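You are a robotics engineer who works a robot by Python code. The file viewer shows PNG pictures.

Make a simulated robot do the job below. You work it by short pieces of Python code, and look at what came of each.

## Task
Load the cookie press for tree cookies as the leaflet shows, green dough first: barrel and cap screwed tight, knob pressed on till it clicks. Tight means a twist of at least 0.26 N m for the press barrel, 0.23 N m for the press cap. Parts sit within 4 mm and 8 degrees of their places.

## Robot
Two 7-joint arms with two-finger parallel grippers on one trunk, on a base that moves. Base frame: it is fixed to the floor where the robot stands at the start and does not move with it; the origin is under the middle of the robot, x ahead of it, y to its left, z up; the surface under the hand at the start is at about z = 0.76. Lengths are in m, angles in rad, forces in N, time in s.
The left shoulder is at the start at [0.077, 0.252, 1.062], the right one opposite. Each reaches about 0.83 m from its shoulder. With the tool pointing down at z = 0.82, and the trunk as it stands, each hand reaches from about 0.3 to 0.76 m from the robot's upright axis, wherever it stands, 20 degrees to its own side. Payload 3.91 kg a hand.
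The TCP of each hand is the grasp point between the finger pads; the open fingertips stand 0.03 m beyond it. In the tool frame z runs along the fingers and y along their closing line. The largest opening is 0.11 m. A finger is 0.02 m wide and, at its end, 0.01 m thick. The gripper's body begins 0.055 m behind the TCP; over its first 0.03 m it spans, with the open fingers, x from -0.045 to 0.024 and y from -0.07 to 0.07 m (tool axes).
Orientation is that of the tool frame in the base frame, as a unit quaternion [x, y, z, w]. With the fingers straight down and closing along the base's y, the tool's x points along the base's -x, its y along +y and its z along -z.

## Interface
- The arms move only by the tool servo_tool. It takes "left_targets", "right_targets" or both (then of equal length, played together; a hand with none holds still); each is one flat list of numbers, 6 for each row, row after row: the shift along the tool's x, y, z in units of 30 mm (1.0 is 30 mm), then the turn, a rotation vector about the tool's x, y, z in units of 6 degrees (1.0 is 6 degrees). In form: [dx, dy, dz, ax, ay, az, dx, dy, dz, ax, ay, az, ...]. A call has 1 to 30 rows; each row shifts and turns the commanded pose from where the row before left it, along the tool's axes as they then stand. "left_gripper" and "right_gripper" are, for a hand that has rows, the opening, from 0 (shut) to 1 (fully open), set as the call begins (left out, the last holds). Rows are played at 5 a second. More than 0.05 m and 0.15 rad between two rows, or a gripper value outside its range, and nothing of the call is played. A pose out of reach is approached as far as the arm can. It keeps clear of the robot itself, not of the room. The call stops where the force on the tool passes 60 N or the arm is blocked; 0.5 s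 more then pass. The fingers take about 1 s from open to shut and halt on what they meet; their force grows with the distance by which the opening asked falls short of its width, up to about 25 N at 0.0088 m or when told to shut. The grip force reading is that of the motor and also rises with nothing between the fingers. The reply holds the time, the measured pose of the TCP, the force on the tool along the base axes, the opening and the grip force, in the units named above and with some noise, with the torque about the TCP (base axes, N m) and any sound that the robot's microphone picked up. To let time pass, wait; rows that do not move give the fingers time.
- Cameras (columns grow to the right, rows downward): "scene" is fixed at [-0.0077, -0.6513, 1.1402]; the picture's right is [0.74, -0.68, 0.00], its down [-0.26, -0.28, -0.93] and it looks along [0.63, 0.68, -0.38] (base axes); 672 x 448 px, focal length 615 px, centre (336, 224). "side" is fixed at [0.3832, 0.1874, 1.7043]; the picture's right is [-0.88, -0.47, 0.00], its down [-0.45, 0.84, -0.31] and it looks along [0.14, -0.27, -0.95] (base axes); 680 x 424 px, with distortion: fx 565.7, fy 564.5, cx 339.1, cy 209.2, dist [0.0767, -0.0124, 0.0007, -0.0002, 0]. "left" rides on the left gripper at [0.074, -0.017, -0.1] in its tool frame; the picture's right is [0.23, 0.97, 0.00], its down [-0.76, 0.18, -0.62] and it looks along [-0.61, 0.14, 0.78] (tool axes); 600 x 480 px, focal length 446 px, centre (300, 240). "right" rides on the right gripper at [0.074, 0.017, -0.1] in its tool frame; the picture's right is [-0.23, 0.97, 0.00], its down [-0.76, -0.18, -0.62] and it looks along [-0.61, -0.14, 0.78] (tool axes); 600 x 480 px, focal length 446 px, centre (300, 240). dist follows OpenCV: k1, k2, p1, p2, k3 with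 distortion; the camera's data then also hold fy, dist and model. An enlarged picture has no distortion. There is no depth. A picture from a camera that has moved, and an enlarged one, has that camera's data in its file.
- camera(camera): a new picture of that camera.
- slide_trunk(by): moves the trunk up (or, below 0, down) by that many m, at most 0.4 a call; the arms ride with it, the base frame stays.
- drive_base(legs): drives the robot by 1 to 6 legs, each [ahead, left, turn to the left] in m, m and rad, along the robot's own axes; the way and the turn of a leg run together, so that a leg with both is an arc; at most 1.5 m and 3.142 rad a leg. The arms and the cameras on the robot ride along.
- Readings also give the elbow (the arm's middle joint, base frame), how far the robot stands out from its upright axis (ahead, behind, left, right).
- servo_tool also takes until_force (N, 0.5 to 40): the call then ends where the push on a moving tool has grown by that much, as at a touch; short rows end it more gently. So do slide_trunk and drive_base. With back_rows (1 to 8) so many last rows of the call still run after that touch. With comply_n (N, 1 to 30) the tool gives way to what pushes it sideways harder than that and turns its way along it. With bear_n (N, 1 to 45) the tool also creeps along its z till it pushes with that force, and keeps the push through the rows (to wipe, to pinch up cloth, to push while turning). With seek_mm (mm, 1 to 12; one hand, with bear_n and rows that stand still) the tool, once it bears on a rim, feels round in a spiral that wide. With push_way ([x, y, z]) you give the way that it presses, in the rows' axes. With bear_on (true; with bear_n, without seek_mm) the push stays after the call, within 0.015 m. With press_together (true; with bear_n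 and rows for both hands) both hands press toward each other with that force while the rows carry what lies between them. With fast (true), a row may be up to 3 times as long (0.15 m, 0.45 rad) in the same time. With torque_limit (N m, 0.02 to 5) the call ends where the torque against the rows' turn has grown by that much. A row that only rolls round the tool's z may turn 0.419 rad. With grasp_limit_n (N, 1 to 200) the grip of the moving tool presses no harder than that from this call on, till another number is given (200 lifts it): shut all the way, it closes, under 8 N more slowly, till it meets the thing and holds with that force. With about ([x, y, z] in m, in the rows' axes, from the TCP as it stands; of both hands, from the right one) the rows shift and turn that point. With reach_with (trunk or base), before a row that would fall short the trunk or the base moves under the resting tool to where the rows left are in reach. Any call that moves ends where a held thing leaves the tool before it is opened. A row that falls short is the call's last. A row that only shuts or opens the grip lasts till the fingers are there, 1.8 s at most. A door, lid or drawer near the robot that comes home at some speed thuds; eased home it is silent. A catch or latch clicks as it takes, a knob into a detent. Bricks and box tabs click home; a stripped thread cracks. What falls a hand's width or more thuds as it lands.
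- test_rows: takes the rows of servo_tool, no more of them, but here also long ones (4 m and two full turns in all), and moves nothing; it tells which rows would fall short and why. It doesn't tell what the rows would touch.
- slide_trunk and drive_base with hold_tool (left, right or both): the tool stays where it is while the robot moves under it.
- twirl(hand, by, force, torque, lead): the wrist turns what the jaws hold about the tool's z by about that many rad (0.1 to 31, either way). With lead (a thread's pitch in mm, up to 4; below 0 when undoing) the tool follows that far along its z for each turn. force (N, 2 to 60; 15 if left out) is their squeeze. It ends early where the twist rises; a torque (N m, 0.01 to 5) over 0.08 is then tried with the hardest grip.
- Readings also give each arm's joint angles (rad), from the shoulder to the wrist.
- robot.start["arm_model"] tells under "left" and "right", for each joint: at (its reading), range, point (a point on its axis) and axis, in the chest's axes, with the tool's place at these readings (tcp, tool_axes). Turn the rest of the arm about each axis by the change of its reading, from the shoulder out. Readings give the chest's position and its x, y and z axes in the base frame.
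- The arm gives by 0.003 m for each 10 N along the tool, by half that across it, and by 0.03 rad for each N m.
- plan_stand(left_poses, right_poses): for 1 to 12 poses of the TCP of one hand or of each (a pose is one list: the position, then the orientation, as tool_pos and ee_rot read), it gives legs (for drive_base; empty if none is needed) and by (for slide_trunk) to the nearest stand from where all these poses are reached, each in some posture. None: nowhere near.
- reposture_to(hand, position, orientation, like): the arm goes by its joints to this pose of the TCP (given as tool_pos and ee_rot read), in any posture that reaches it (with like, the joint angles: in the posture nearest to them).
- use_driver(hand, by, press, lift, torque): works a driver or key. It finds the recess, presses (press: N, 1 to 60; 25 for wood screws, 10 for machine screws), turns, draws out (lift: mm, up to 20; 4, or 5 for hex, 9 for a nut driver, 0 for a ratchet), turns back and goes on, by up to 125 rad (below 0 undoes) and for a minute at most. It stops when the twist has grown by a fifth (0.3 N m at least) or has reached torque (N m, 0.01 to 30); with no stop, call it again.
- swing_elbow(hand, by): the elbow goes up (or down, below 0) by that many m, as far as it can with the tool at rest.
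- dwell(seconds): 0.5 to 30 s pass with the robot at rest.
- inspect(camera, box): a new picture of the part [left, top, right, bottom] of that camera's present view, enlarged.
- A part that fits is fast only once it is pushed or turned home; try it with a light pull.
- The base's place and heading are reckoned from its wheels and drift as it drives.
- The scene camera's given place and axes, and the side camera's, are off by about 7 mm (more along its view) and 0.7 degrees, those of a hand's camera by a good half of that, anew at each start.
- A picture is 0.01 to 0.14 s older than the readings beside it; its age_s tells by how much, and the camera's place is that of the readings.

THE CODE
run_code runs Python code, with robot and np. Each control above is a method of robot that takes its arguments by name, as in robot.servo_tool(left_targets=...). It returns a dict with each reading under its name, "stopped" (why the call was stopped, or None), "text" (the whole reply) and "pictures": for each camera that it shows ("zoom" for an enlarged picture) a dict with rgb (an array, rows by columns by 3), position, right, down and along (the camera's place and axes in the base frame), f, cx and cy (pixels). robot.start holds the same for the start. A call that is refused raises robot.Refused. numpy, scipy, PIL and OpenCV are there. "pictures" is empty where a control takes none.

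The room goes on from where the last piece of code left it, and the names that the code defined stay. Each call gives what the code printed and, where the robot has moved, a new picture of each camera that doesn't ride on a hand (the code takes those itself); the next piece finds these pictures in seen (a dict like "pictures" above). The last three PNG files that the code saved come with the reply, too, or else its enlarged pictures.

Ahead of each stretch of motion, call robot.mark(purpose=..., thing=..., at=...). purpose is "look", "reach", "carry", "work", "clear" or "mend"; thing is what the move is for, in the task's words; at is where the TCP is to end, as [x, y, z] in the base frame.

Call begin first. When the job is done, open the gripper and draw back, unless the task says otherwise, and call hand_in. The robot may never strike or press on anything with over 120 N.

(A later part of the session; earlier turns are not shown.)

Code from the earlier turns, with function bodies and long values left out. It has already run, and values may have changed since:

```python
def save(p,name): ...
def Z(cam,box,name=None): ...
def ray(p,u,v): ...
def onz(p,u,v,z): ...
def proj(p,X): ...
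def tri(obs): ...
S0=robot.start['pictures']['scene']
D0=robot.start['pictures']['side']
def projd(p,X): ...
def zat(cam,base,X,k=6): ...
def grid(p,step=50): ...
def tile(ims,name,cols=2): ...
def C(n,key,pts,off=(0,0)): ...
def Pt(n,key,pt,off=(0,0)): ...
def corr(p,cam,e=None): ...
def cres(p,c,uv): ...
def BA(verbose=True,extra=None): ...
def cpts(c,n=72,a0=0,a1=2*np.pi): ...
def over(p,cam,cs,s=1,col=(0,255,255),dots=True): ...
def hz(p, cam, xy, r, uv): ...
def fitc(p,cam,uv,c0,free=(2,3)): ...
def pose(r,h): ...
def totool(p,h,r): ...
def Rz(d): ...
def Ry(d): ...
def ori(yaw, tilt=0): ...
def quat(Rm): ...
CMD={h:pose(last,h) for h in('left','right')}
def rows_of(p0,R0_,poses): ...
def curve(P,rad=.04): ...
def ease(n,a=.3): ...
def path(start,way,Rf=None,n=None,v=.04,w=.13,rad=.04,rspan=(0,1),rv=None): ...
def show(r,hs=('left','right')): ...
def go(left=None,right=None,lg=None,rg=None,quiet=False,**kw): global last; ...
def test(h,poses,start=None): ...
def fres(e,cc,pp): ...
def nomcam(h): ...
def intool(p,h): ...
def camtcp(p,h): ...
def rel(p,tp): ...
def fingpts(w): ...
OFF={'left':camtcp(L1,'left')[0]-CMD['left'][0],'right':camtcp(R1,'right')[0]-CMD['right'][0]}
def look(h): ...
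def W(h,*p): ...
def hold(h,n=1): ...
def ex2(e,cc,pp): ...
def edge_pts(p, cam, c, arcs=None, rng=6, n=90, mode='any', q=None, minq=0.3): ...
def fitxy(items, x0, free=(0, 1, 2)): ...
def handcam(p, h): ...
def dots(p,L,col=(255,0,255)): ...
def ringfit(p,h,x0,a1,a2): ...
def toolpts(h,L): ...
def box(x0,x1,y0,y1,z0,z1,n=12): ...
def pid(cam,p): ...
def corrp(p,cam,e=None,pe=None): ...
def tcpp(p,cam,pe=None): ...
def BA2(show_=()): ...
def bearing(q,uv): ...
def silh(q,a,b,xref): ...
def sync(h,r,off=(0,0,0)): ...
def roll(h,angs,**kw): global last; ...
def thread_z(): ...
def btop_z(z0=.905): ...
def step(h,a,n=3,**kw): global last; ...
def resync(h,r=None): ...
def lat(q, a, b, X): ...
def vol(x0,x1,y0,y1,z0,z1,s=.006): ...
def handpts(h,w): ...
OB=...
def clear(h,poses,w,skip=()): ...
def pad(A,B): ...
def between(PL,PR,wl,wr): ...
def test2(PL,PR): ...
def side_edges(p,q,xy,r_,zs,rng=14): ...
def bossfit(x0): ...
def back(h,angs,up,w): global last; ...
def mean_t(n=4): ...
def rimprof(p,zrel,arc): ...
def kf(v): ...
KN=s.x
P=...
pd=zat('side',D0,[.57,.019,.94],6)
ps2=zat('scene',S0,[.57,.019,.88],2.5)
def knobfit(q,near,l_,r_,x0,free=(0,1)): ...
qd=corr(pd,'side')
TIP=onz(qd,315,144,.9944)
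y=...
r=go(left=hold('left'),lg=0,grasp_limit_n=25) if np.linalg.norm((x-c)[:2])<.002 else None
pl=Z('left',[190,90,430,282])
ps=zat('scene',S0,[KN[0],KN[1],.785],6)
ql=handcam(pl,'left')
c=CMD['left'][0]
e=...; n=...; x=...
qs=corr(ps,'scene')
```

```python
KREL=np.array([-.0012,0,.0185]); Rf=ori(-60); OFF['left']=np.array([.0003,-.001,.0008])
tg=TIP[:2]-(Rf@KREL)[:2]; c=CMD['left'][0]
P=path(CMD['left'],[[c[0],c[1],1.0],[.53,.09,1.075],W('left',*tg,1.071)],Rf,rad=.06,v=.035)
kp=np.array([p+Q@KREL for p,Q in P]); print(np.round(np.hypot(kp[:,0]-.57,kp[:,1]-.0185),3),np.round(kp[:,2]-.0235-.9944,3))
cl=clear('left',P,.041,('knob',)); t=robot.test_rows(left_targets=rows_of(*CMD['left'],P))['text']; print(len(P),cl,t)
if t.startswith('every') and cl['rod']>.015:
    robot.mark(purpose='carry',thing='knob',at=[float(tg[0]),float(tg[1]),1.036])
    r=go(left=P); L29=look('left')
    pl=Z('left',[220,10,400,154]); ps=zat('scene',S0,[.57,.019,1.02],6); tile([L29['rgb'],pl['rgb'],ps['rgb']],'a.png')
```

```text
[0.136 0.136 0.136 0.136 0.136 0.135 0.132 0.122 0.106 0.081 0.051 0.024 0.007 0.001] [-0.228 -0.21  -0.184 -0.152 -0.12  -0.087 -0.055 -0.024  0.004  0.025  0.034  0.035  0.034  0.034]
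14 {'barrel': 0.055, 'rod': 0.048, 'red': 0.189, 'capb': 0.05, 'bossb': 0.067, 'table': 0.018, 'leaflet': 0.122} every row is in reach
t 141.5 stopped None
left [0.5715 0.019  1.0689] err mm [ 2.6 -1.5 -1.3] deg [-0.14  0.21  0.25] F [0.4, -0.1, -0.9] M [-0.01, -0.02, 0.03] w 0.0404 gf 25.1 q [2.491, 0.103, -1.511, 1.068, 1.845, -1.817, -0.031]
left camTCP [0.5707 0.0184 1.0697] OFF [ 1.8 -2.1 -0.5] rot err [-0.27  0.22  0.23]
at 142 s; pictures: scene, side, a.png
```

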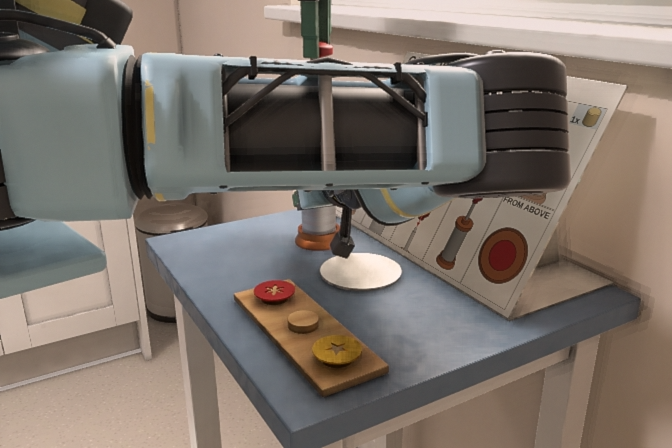

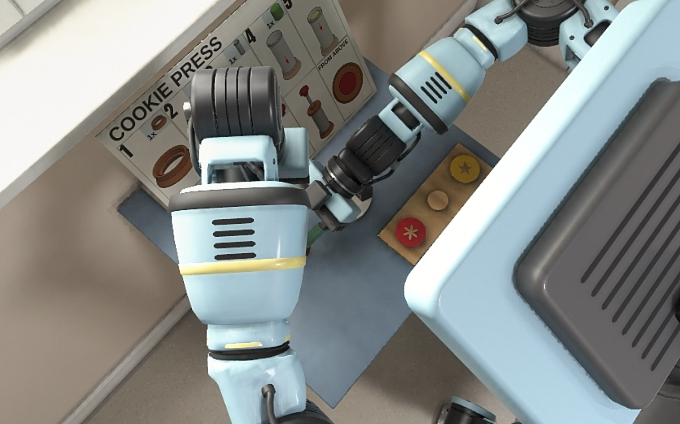

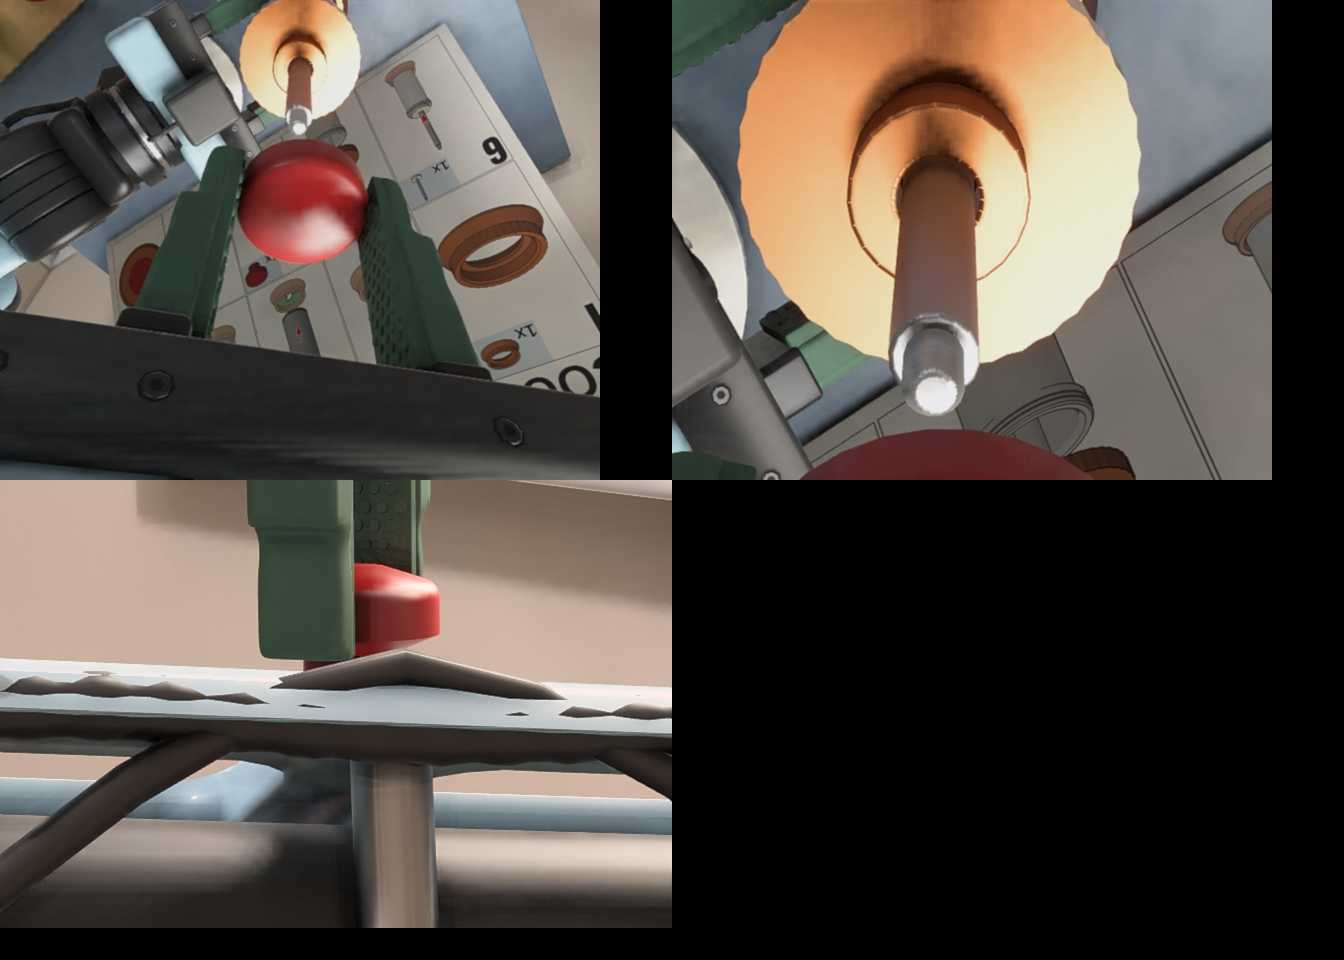

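```python
resync('left'); ql=handcam(pl,'left'); c=CMD['left'][0]; kc=c+CMD['left'][1]@KREL
def capfit(p,q,x0,arcs):
    y=np.array(x0)
    for rng in(12,6,3):
        e2=edge_pts(p,'left',[*y,.0339],arcs,q=q,rng=rng,mode=(-1,0,.6)); y,e,n=fitxy([(q,0,.0339,e2)],y)
    return y,e,n,e2
y,e,n,e2=capfit(pl,ql,[.5715,.0185,.905],[(110,215),(325,70)]); print('cap plate',y,(y-kc)*1e3,e,n)
bz,e,n=fitxy([(ql,0,.0147,[(176,195),(359,195),(266,103)])],[.571,.018,.917],(0,1)); print('boss',(bz-kc)*1e3,e)
for z in(.9926,.9936,.9946): print(z,'tip',(onz(ql,264,394,z)-kc)*1e3,'shoulder',(onz(ql,262,355,z-.011)-kc)*1e3)
qs=corr(ps,'scene'); print('scene: knob right of tip by',lat(qs,(303,186),(440,135),TIP)*1e3-(.0207-.011)/2*1e3)
dots(pl,[e2]).save('a.png')
```

```text
cap plate [0.5693 0.0188 0.9064] [  -2.7496    0.9286 -143.951 ] 0.72 52
boss [  -2.5015    0.9096 -133.4005] 1.86
0.9926 tip [ -2.4133   0.5147 -57.8005] shoulder [ -2.9577   0.6376 -68.8005]
0.9936 tip [ -2.7156   0.8446 -56.8005] shoulder [ -3.2391   0.9472 -67.8005]
0.9946 tip [ -3.0179   1.1744 -55.8005] shoulder [ -3.5205   1.2568 -66.8005]
scene: knob right of tip by 3.2013930741102437
at 142 s; pictures: a.png
```

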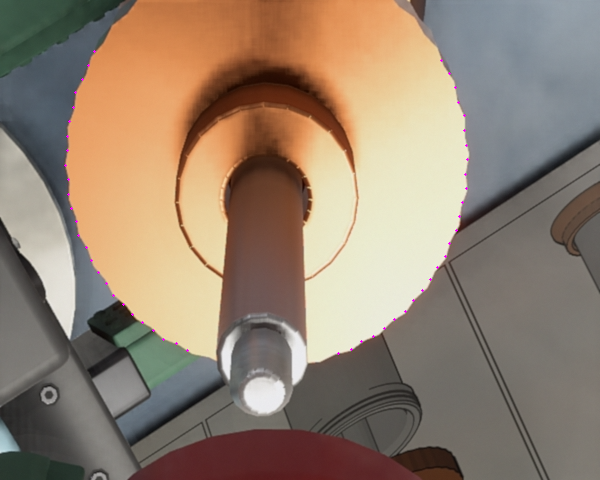

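```python
Rf=ori(-60)
r=go(left=path(CMD['left'],[c+[-.0028,.0011,-.029]],Rf,n=4)); L30=look('left')
pl=Z('left',[210,10,410,170]); ql=handcam(pl,'left'); c2=CMD['left'][0]; kc2=c2+CMD['left'][1]@KREL
y2,e,n,e2=capfit(pl,ql,y,[(130,235),(305,50)]); print('cap plate',y2,(y2-kc2)*1e3,e,n)
ps=zat('scene',S0,[.57,.019,1.0],6); tile([dots(pl,[e2]),ps['rgb']],'a.png')
```

```text
t 142.6 stopped None
left [0.5709 0.0191 1.0403] err mm [ 2.2 -1.   0.4] deg [-0.2   0.11 -0.26] F [-0.3, 0.1, -0.4] M [0.03, -0.01, 0.03] w 0.0404 gf 24.9 q [2.443, 0.129, -1.518, 1.141, 1.815, -1.775, -0.005]
left camTCP [0.5702 0.0189 1.0405] OFF [ 1.5 -1.2  0.6] rot err [-0.18  0.17 -0.26]
cap plate [0.5682 0.0202 0.9062] [  -1.0695    1.1785 -115.1957] 0.72 52
at 143 s; pictures: scene, side, a.png
```

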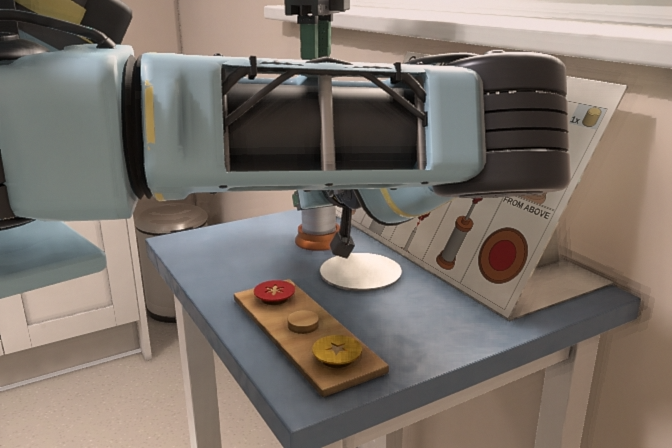

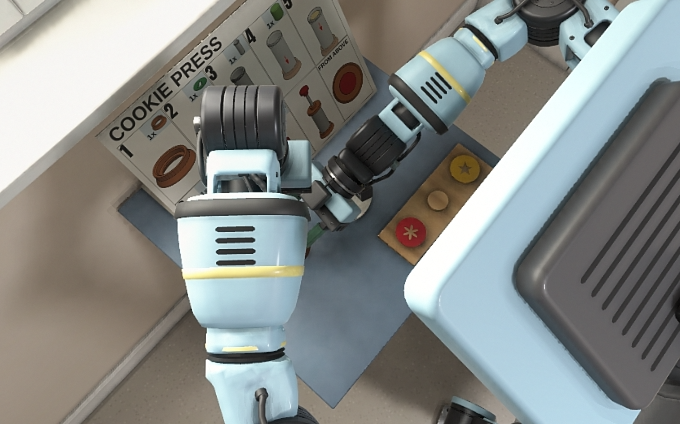

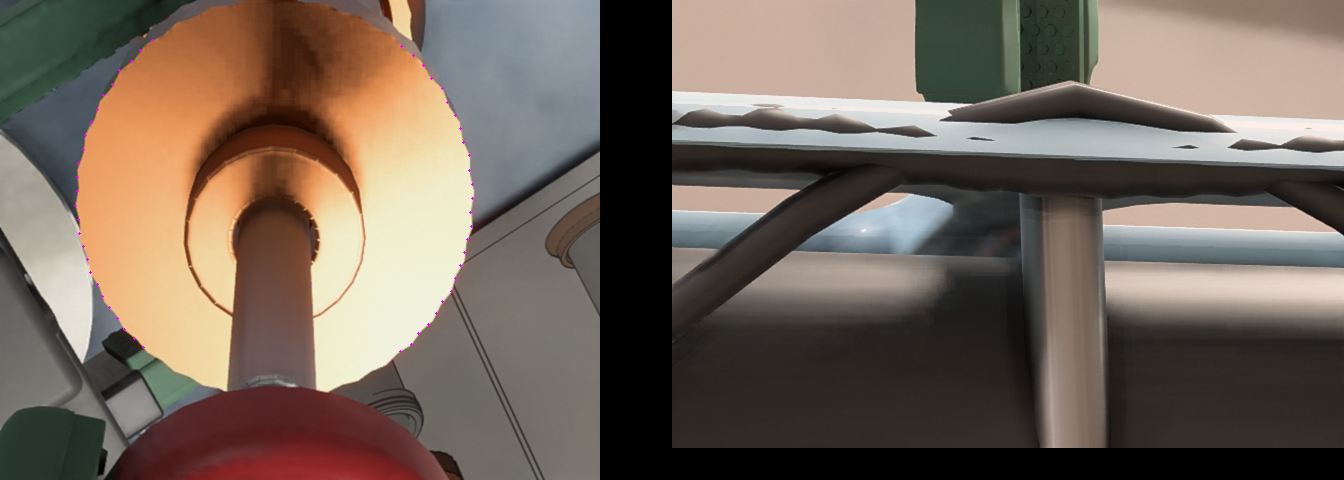

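```python
resync('left'); ql=handcam(pl,'left'); c2=CMD['left'][0]; kb=c2+CMD['left'][1]@np.array([-.0012,0,.042])
y2,e,n,e2=capfit(pl,ql,y2+[.002,-.001,0],[(130,235),(305,50)]); print('cap plate',y2,(y2-kb)*1e3)
for z in(.982,.983,.984):
    s_,e,n=fitxy([(ql,0,.006,[(271,375)]),(ql,-.003,.006,[(227,392),(316,390)])],[.57,.019,z],(0,1)); print(z,(s_-kb)*1e3,e)
qs=corr(ps,'scene')
# fingers in the scene picture, now against the last stop (there: 248 and 431 at rows 20, 20)
ps_prev_mid=None
print('fingers now',lat(qs,(244,30),(427,30),TIP)*1e3,'(+1.8 to the knob)')
```

```text
cap plate [0.5701 0.0188 0.9067] [ -1.2752   0.8677 -91.6507]
0.982 [ -1.448    0.599  -16.3027] 1.23
0.983 [ -1.7567   0.9377 -15.3027] 1.05
0.984 [ -2.0641   1.2749 -14.3027] 0.87
fingers now 0.21962190003553755 (+1.8 to the knob)
at 143 s; pictures: none, as the robot has not moved
```

```python
r=go(left=path(CMD['left'],[c2+[-.0017,.0009,-.002]],n=2)); resync('left')
pl=Z('left',[210,10,410,170]); ql=handcam(pl,'left'); c3=CMD['left'][0]; kb=c3+CMD['left'][1]@np.array([-.0012,0,.042])
y3,e,n,e2=capfit(pl,ql,y2,[(130,235),(305,50)]); print('cap plate',y3,(y3-kb)*1e3)
ps=zat('scene',S0,[.57,.019,1.0],6); tile([dots(pl,[e2,proj(ql,cpts([kb[0],kb[1],.983,.006],30))]),ps['rgb']],'a.png')
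```

```text
t 143.3 stopped None
left [0.5669 0.0212 1.0385] err mm [-2.3  1.2  0.2] deg [0. 0. 0.] F [-1.1, 0.4, 0.0] M [0.0, 0.0, 0.01] w 0.0404 gf 25.7 q [2.44, 0.14, -1.517, 1.166, 1.815, -1.773, 0.009]
cap plate [0.5689 0.0197 0.9061] [  1.5229  -0.2935 -90.4465]
at 143 s; pictures: scene, side, a.png
```

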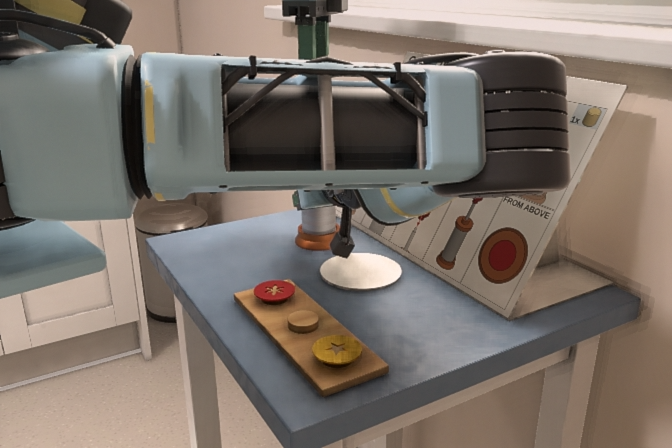

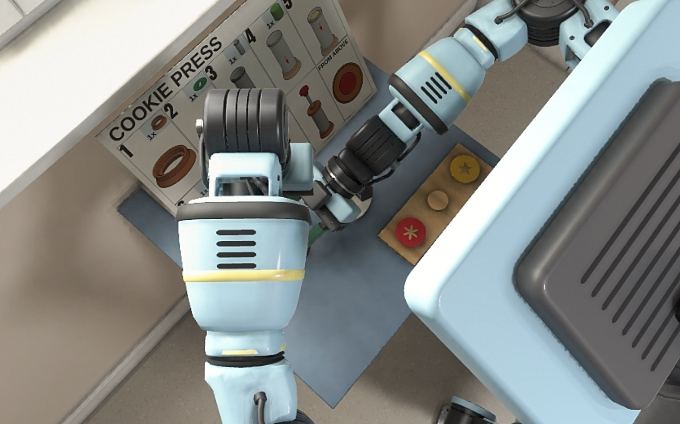

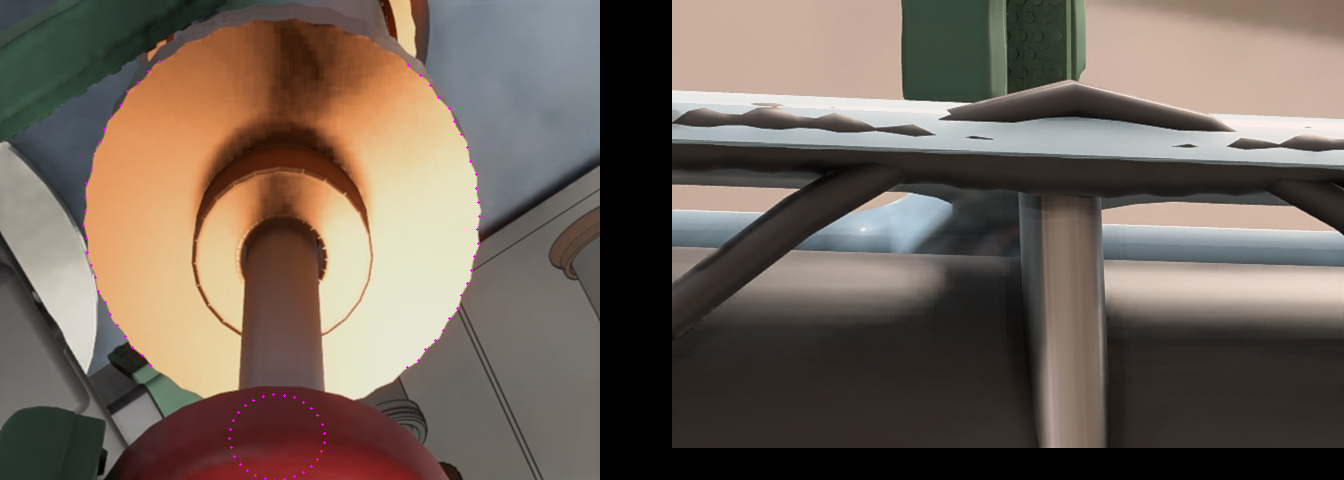

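```python
c,Rc=CMD['left']; c=c+[.0006,-.0002,0]; z0=c[2]
r=go(left=[(c-[0,0,z],Rc) for z in (.0005,.002,.004,.006,.008,.010,.012,.014,.016)],until_force=6); show(r,['right']); resync('left')
print('sank',z0-CMD['left'][0][2],[l for l in r['text'].split('\n') if 'heard' in l])
pl=Z('left',[190,30,430,280]); ql=handcam(pl,'left'); kb=CMD['left'][0]+CMD['left'][1]@np.array([-.0012,0,.042])
y4,e,n,e2=capfit(pl,ql,y3,[(150,235),(305,30)]); print('cap plate',y4,(y4-kb)*1e3); dots(pl,[e2]).save('a.png')
```

```text
t 145.9 stopped stopped in row 9 (left hand): the force on the tool changed by as much as was asked; the commanded pose now lies on the row's line, as far along as the tool got
left [0.5689 0.0231 1.0263] err mm [1.4 2.1 3.8] deg [-0.03 -0.51  0.1 ] F [0.2, 0.1, 1.2] M [0.02, -0.05, -0.03] w 0.0404 gf 24.9 q [2.417, 0.15, -1.52, 1.19, 1.794, -1.751, 0.017]
t 145.9 stopped stopped in row 9 (left hand): the force on the tool changed by as much as was asked; the commanded pose now lies on the row's line, as far along as the tool got
right [0.5644 0.0072 0.8391] err mm [-1.3 -0.9  0.5] deg [ 0.04  0.02 -0.19] F [1.0, -1.1, -0.4] M [0.03, 0.06, -0.01] w 0.0514 gf 18.3 q [2.103, 0.565, -1.939, 1.752, -1.976, 0.082, -2.829]
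sank 0.012199999999999989 ['heard: snap']
cap plate [0.5699 0.0204 0.9071] [  0.1454  -1.5236 -77.2571]
at 146 s; pictures: scene, side, a.png
```

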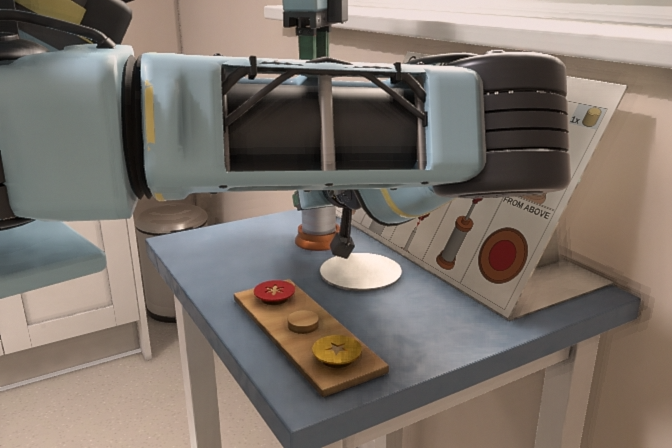

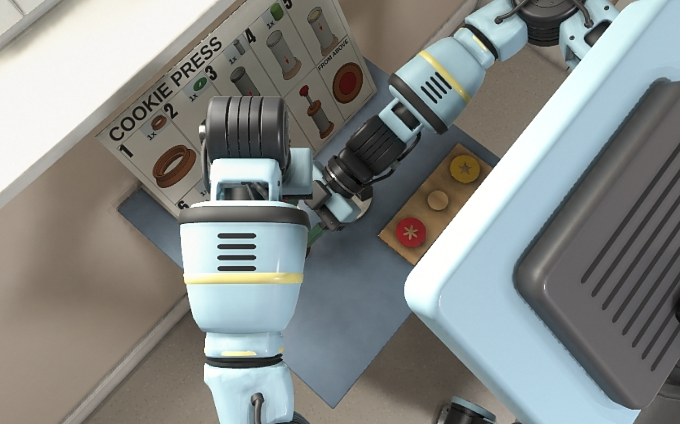

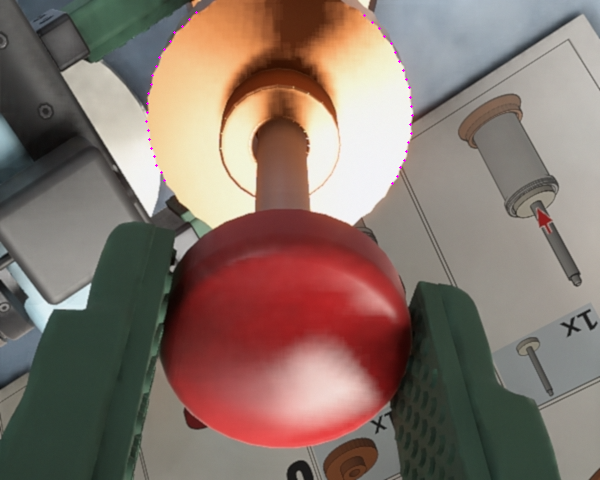

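```python
robot.mark(purpose='work',thing='knob',at=[float(v) for v in CMD['left'][0]])
z1=CMD['left'][0][2]
r=go(left=hold('left',3),bear_n=10); print([l for l in r['text'].split('\n') if 'heard' in l]); resync('left')
pl=Z('left',[190,30,430,280]); ql=handcam(pl,'left'); kb=CMD['left'][0]+CMD['left'][1]@np.array([-.0012,0,.042])
y5,e,n,e2=capfit(pl,ql,y4,[(150,235),(305,30)]); print('cap plate',y5,(y5-kb)*1e3); dots(pl,[e2]).save('a.png')
```

```text
t 146.7 stopped None
left [0.5686 0.0216 1.025 ] err mm [-0.3 -1.5 -1.3] deg [0.31 0.08 0.06] F [0.4, -0.2, 9.6] M [0.04, -0.12, -0.01] w 0.0404 gf 24.6 q [2.417, 0.148, -1.52, 1.19, 1.792, -1.754, 0.019]
[]
cap plate [0.5703 0.0192 0.9061] [  0.8237  -1.4094 -76.9177]
at 147 s; pictures: scene, side, a.png
```

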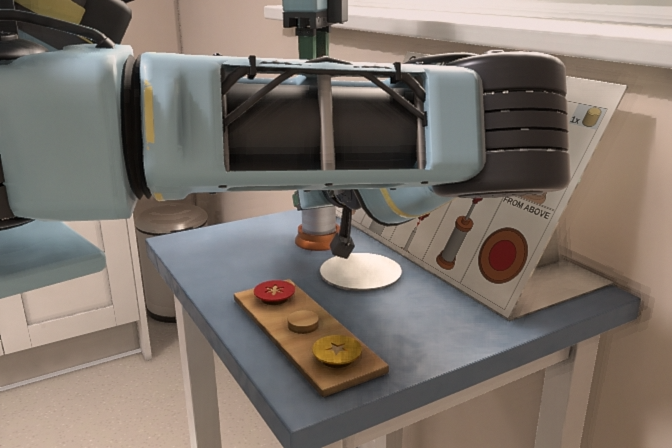

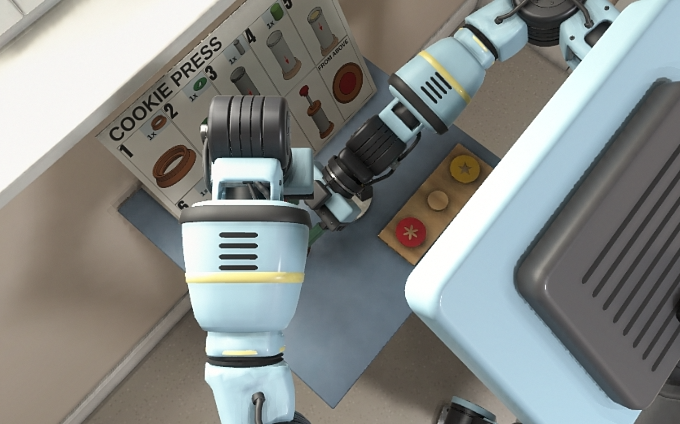

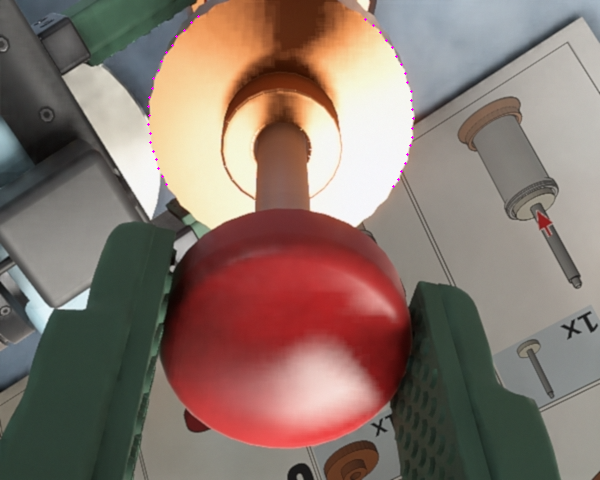

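```python
c,Rc=CMD['left']; zh=c[2]
r=go(left=path(CMD['left'],[c+[.0005,-.0008,.031]],n=5)); resync('left'); print('lift',CMD['left'][0][2]-zh)
pl=Z('left',[210,10,410,170]); save(pl,'a.png')
c,Rc=CMD['left']
r=go(left=[(c+[0,0,.0008*k],Rc) for k in range(1,14)],until_force=3); show(r,['right']); resync('left'); print('lift',CMD['left'][0][2]-zh,[l for l in r['text'].split('\n') if 'heard' in l])
pl2=Z('left',[210,10,410,170]); ps=zat('scene',S0,[.57,.019,1.02],6); tile([pl['rgb'],pl2['rgb'],ps['rgb']],'a.png')
```

```text
t 148.1 stopped None
left [0.5684 0.0224 1.0512] err mm [-0.7  1.6 -4.8] deg [-0.08  0.31 -0.16] F [-0.1, 0.8, -0.8] M [0.0, 0.03, 0.0] w 0.0404 gf 24.4 q [2.449, 0.127, -1.494, 1.133, 1.808, -1.805, -0.005]
lift 0.0262
t 151.3 stopped stopped in row 13 (left hand): the force on the tool changed by as much as was asked; the commanded pose now lies on the row's line, as far along as the tool got
left [0.5691 0.0221 1.0607] err mm [ 0.7 -0.3 -0.9] deg [ 0.1  -0.06  0.16] F [0.5, -0.2, -0.9] M [0.02, -0.02, 0.01] w 0.0404 gf 25.1 q [2.461, 0.119, -1.484, 1.115, 1.81, -1.822, -0.012]
t 151.3 stopped stopped in row 13 (left hand): the force on the tool changed by as much as was asked; the commanded pose now lies on the row's line, as far along as the tool got
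right [0.5643 0.0073 0.8392] err mm [-1.4 -0.8  0.6] deg [-0.01  0.1  -0.15] F [-0.7, 0.0, 0.1] M [0.1, 0.09, 0.0] w 0.0514 gf 17.7 q [2.103, 0.565, -1.939, 1.752, -1.976, 0.082, -2.829]
lift 0.035700000000000065 []
at 151 s; pictures: scene, side, a.png
```

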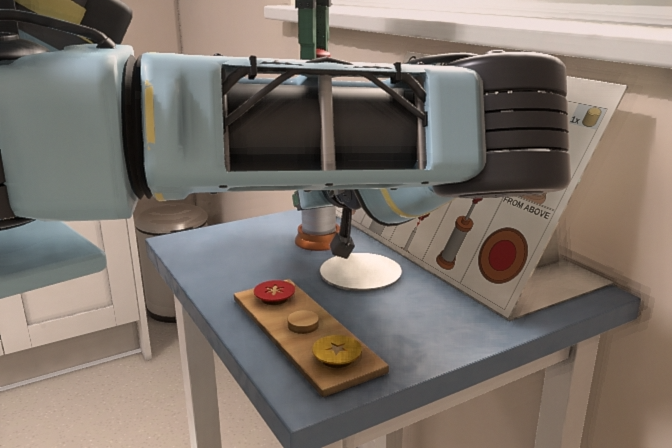

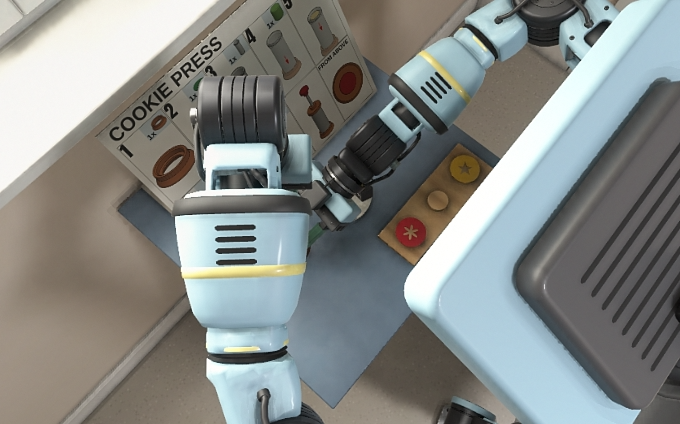

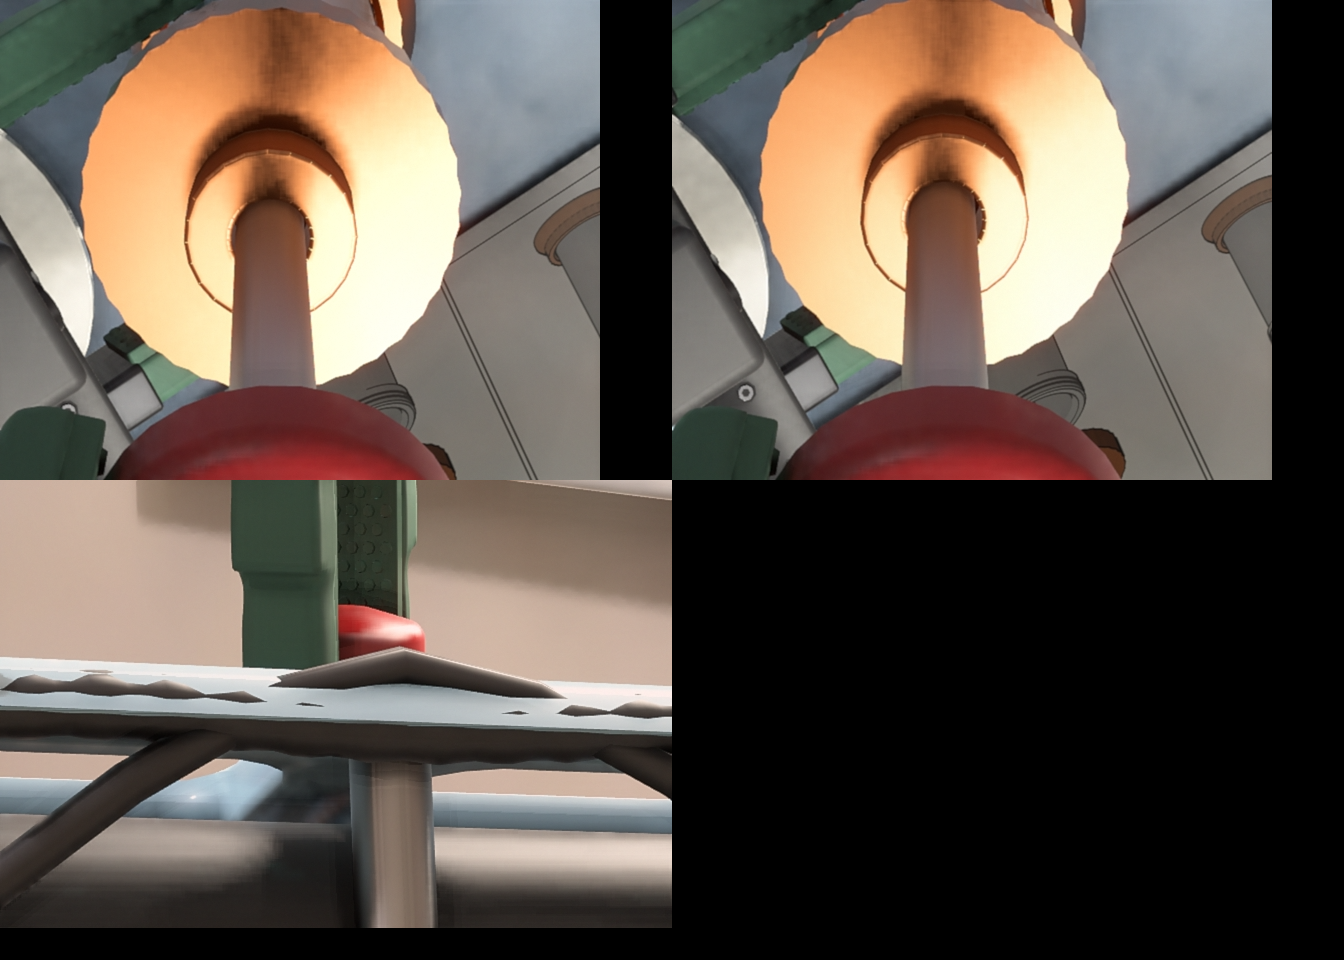

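```python
robot.mark(purpose='carry',thing='knob and plunger',at=[.5695,.0205,1.026])
c,Rc=CMD['left']; c=c+[.0003,-.001,0]
r=go(left=[(c-[0,0,z],Rc) for z in (.004,.012,.022,.030,.033,.0345,.036,.0375,.039,.0405)],until_force=3.5); show(r,['right']); resync('left'); print('above home',CMD['left'][0][2]-zh)
pl=Z('left',[190,30,430,280]); ql=handcam(pl,'left'); kb=CMD['left'][0]+CMD['left'][1]@np.array([-.0012,0,.042])
y6,e,n,e2=capfit(pl,ql,y5,[(150,235),(305,30)]); print('cap plate',y6,(y6-kb)*1e3); dots(pl,[e2]).save('a.png')
```

```text
t 153.9 stopped stopped in row 8 (left hand): the force on the tool changed by as much as was asked; the commanded pose now lies on the row's line, as far along as the tool got
left [0.5691 0.0211 1.0266] err mm [-0.3  0.   6.4] deg [0.06 0.1  0.  ] F [0.5, -0.2, 0.9] M [0.04, 0.01, 0.0] w 0.0404 gf 25.1 q [2.403, 0.14, -1.494, 1.176, 1.773, -1.775, 0.016]
t 153.9 stopped stopped in row 8 (left hand): the force on the tool changed by as much as was asked; the commanded pose now lies on the row's line, as far along as the tool got
right [0.5643 0.0072 0.8391] err mm [-1.4 -0.9  0.5] deg [ 0.09  0.05 -0.27] F [0.4, -0.8, -0.2] M [0.07, 0.05, -0.01] w 0.0514 gf 18.8 q [2.103, 0.565, -1.941, 1.752, -1.976, 0.082, -2.829]
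above home 0.0016000000000000458
cap plate [0.5697 0.0196 0.9074] [  0.0451  -0.5936 -77.1854]
at 154 s; pictures: scene, side, a.png
```

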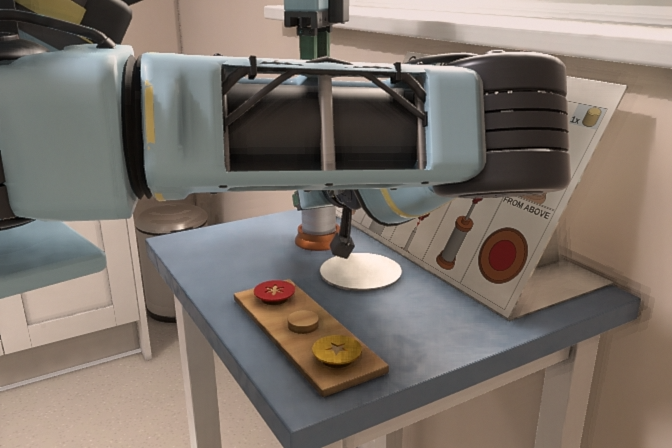

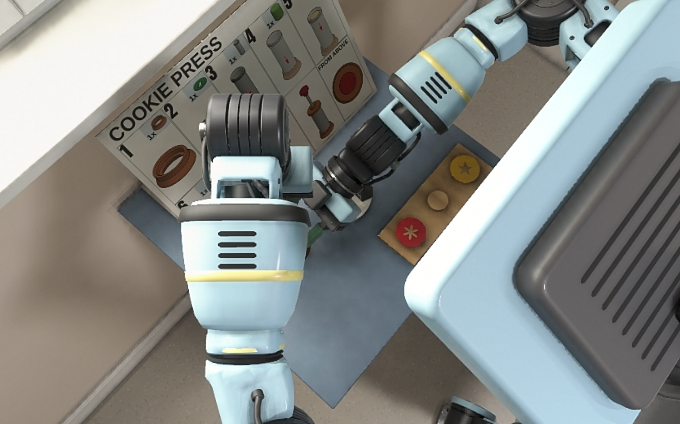

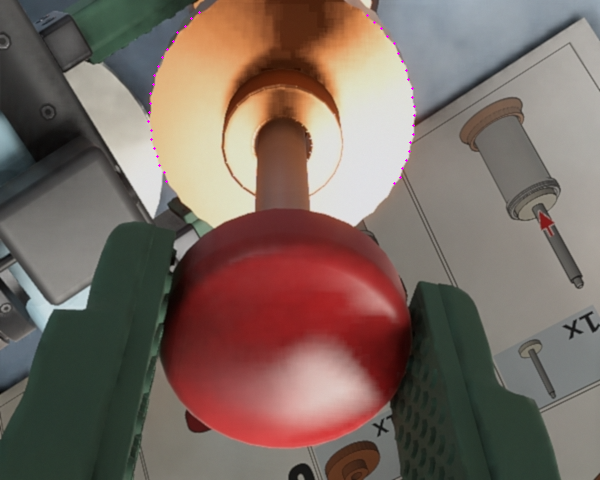

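```python
resync('right'); OB.pop('knob',None); OB['knobt']=[.5700,.0187,1.012,.021]
c=CMD['left'][0]; d,Rd=CMD['right']
PL=hold('left',2)+path(CMD['left'],[c+[0,0,.035],[.47,.2,1.05]],ori(-30),rad=.03,v=.03,rspan=(.25,1))
PR=hold('right',2)+path(CMD['right'],[d-Rd[:,2]*.09,[.46,-.17,1.0]],ori(40,25),rad=.04,v=.03,rspan=(.25,1))
cl=clear('left',PL,.085,('rod',)); OB.pop('knobt'); cr=clear('right',PR,.085); bt=between(PL,PR,.085,.085); t=test2(PL,PR); print(cl,cr,bt,t)
if t.startswith('every') and min(cr.values())>.005:
    robot.mark(purpose='clear',thing='cookie press',at=[.47,.2,1.05])
    r=go(left=PL,right=PR,lg=.085,rg=.085); print([l for l in r['text'].split('\n') if 'heard' in l])
    ps=zat('scene',S0,[.57,.019,.885],2.2); pd=zat('side',D0,[.57,.019,.9],4); p1=zat('scene',S0,[.57,.019,.955],4.5); p2=zat('scene',S0,[.57,.019,.79],6)
    tile([ps['rgb'],pd['rgb'],p1['rgb'],p2['rgb']],'a.png')
```

```text
{'barrel': 0.094, 'red': 0.251, 'capb': 0.091, 'bossb': 0.083, 'knobt': 0.021, 'table': 0.236, 'leaflet': 0.15} {'barrel': 0.012, 'rod': 0.035, 'red': 0.06, 'capb': 0.007, 'bossb': 0.026, 'table': 0.028, 'leaflet': 0.048} [0.078 0.078 0.085 0.107 0.124 0.14  0.16  0.172 0.19  0.215 0.24  0.255 0.262 0.265] every row is in reach
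t 157.5 stopped None
left [0.4694 0.1977 1.0494] err mm [-0.6 -2.3 -0.6] deg [-0.03 -0.11 -0.02] F [0.5, 0.0, 0.2] M [0.01, -0.01, 0.02] w 0.0851 gf 0.1 q [2.552, 0.752, -1.553, 1.845, 1.95, -1.772, 0.609]
right [ 0.4618 -0.169   0.9995] err mm [ 1.8  1.  -0.5] deg [-0.03  0.26  0.28] F [0.8, 0.2, 0.5] M [0.02, 0.02, -0.01] w 0.0848 gf 0.1 q [2.641, 0.935, -1.768, 2.204, -1.436, 1.201, -2.562]
[]
at 158 s; pictures: scene, side, a.png
```

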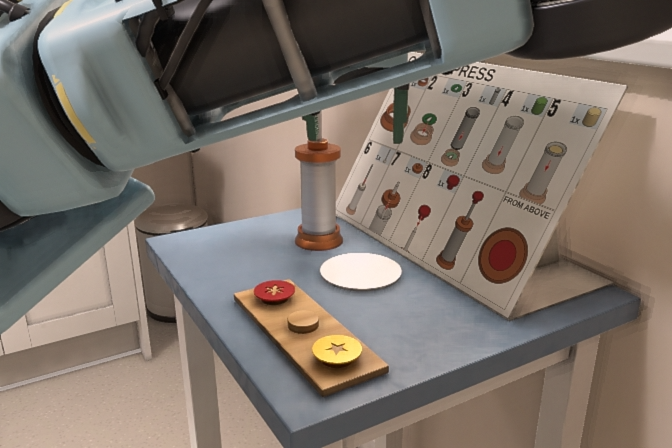

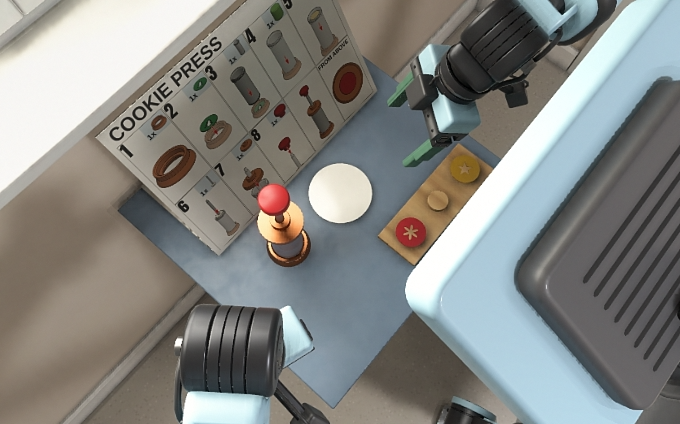

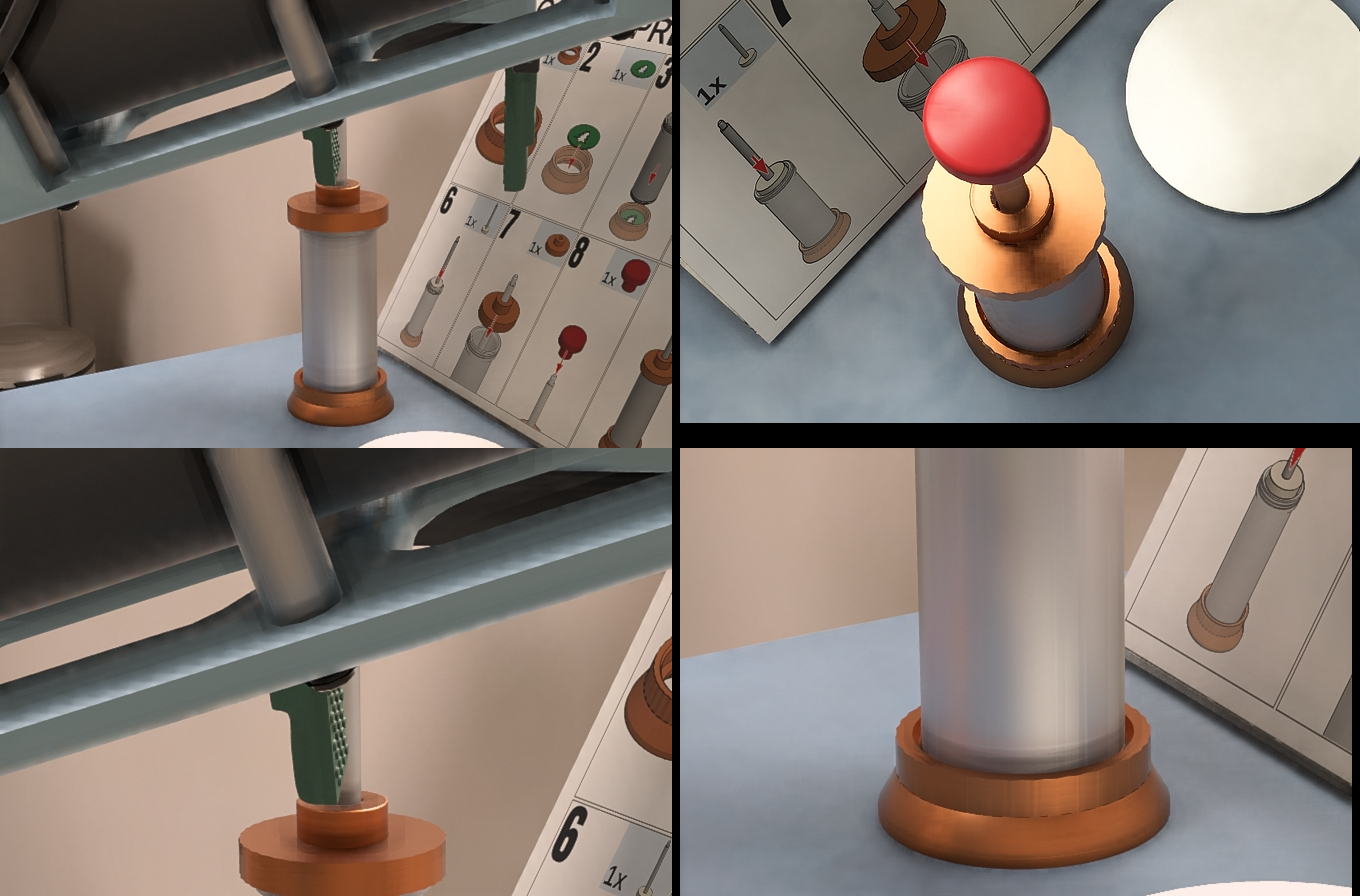

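```python
qd=corr(pd,'side'); qs=corr(ps,'scene')
print('knob',fitxy([(qd,0,.0208,[(243,120),(373,120),(308,56)]),(qd,-.0075,.0208,[(310,184)])],[.57,.019,1.0067],(0,1)))
print('ring',fitxy([(qd,0,.0382,[(277,300),(454,300),(366,388)]),(corr(p2,'scene'),0,.0382,[(198,364),(490,364),(345,420)])],[.57,.019,.761]))
print('cap',fitxy([(qd,0,.0339,[(242,210),(427,205),(335,294)]),(corr(p1,'scene'),0,.0339,[(239,392),(445,386),(343,416)])],[.57,.019,.906]))
for n,cam,b_,box_ in(('board and plate','side',D0,[305,140,490,270]),):
    now=robot.camera(camera=cam)['pictures'][cam]['rgb']; tile([b_['rgb'],now],'a.png')
```

```text
knob (array([0.5711, 0.0164, 1.0067]), np.float64(1.12), 4)
ring (array([0.5702, 0.0191, 0.7605]), np.float64(0.27), 6)
cap (array([0.5703, 0.0184, 0.9083]), np.float64(0.63), 6)
at 158 s; pictures: a.png
```

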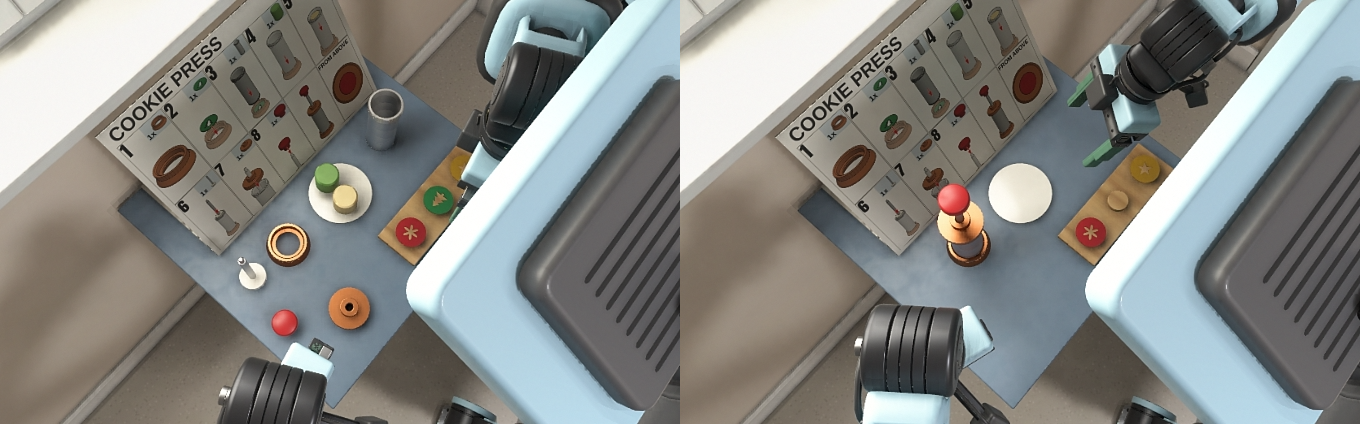

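Request:
hand_in()

```text
Handed in.
```

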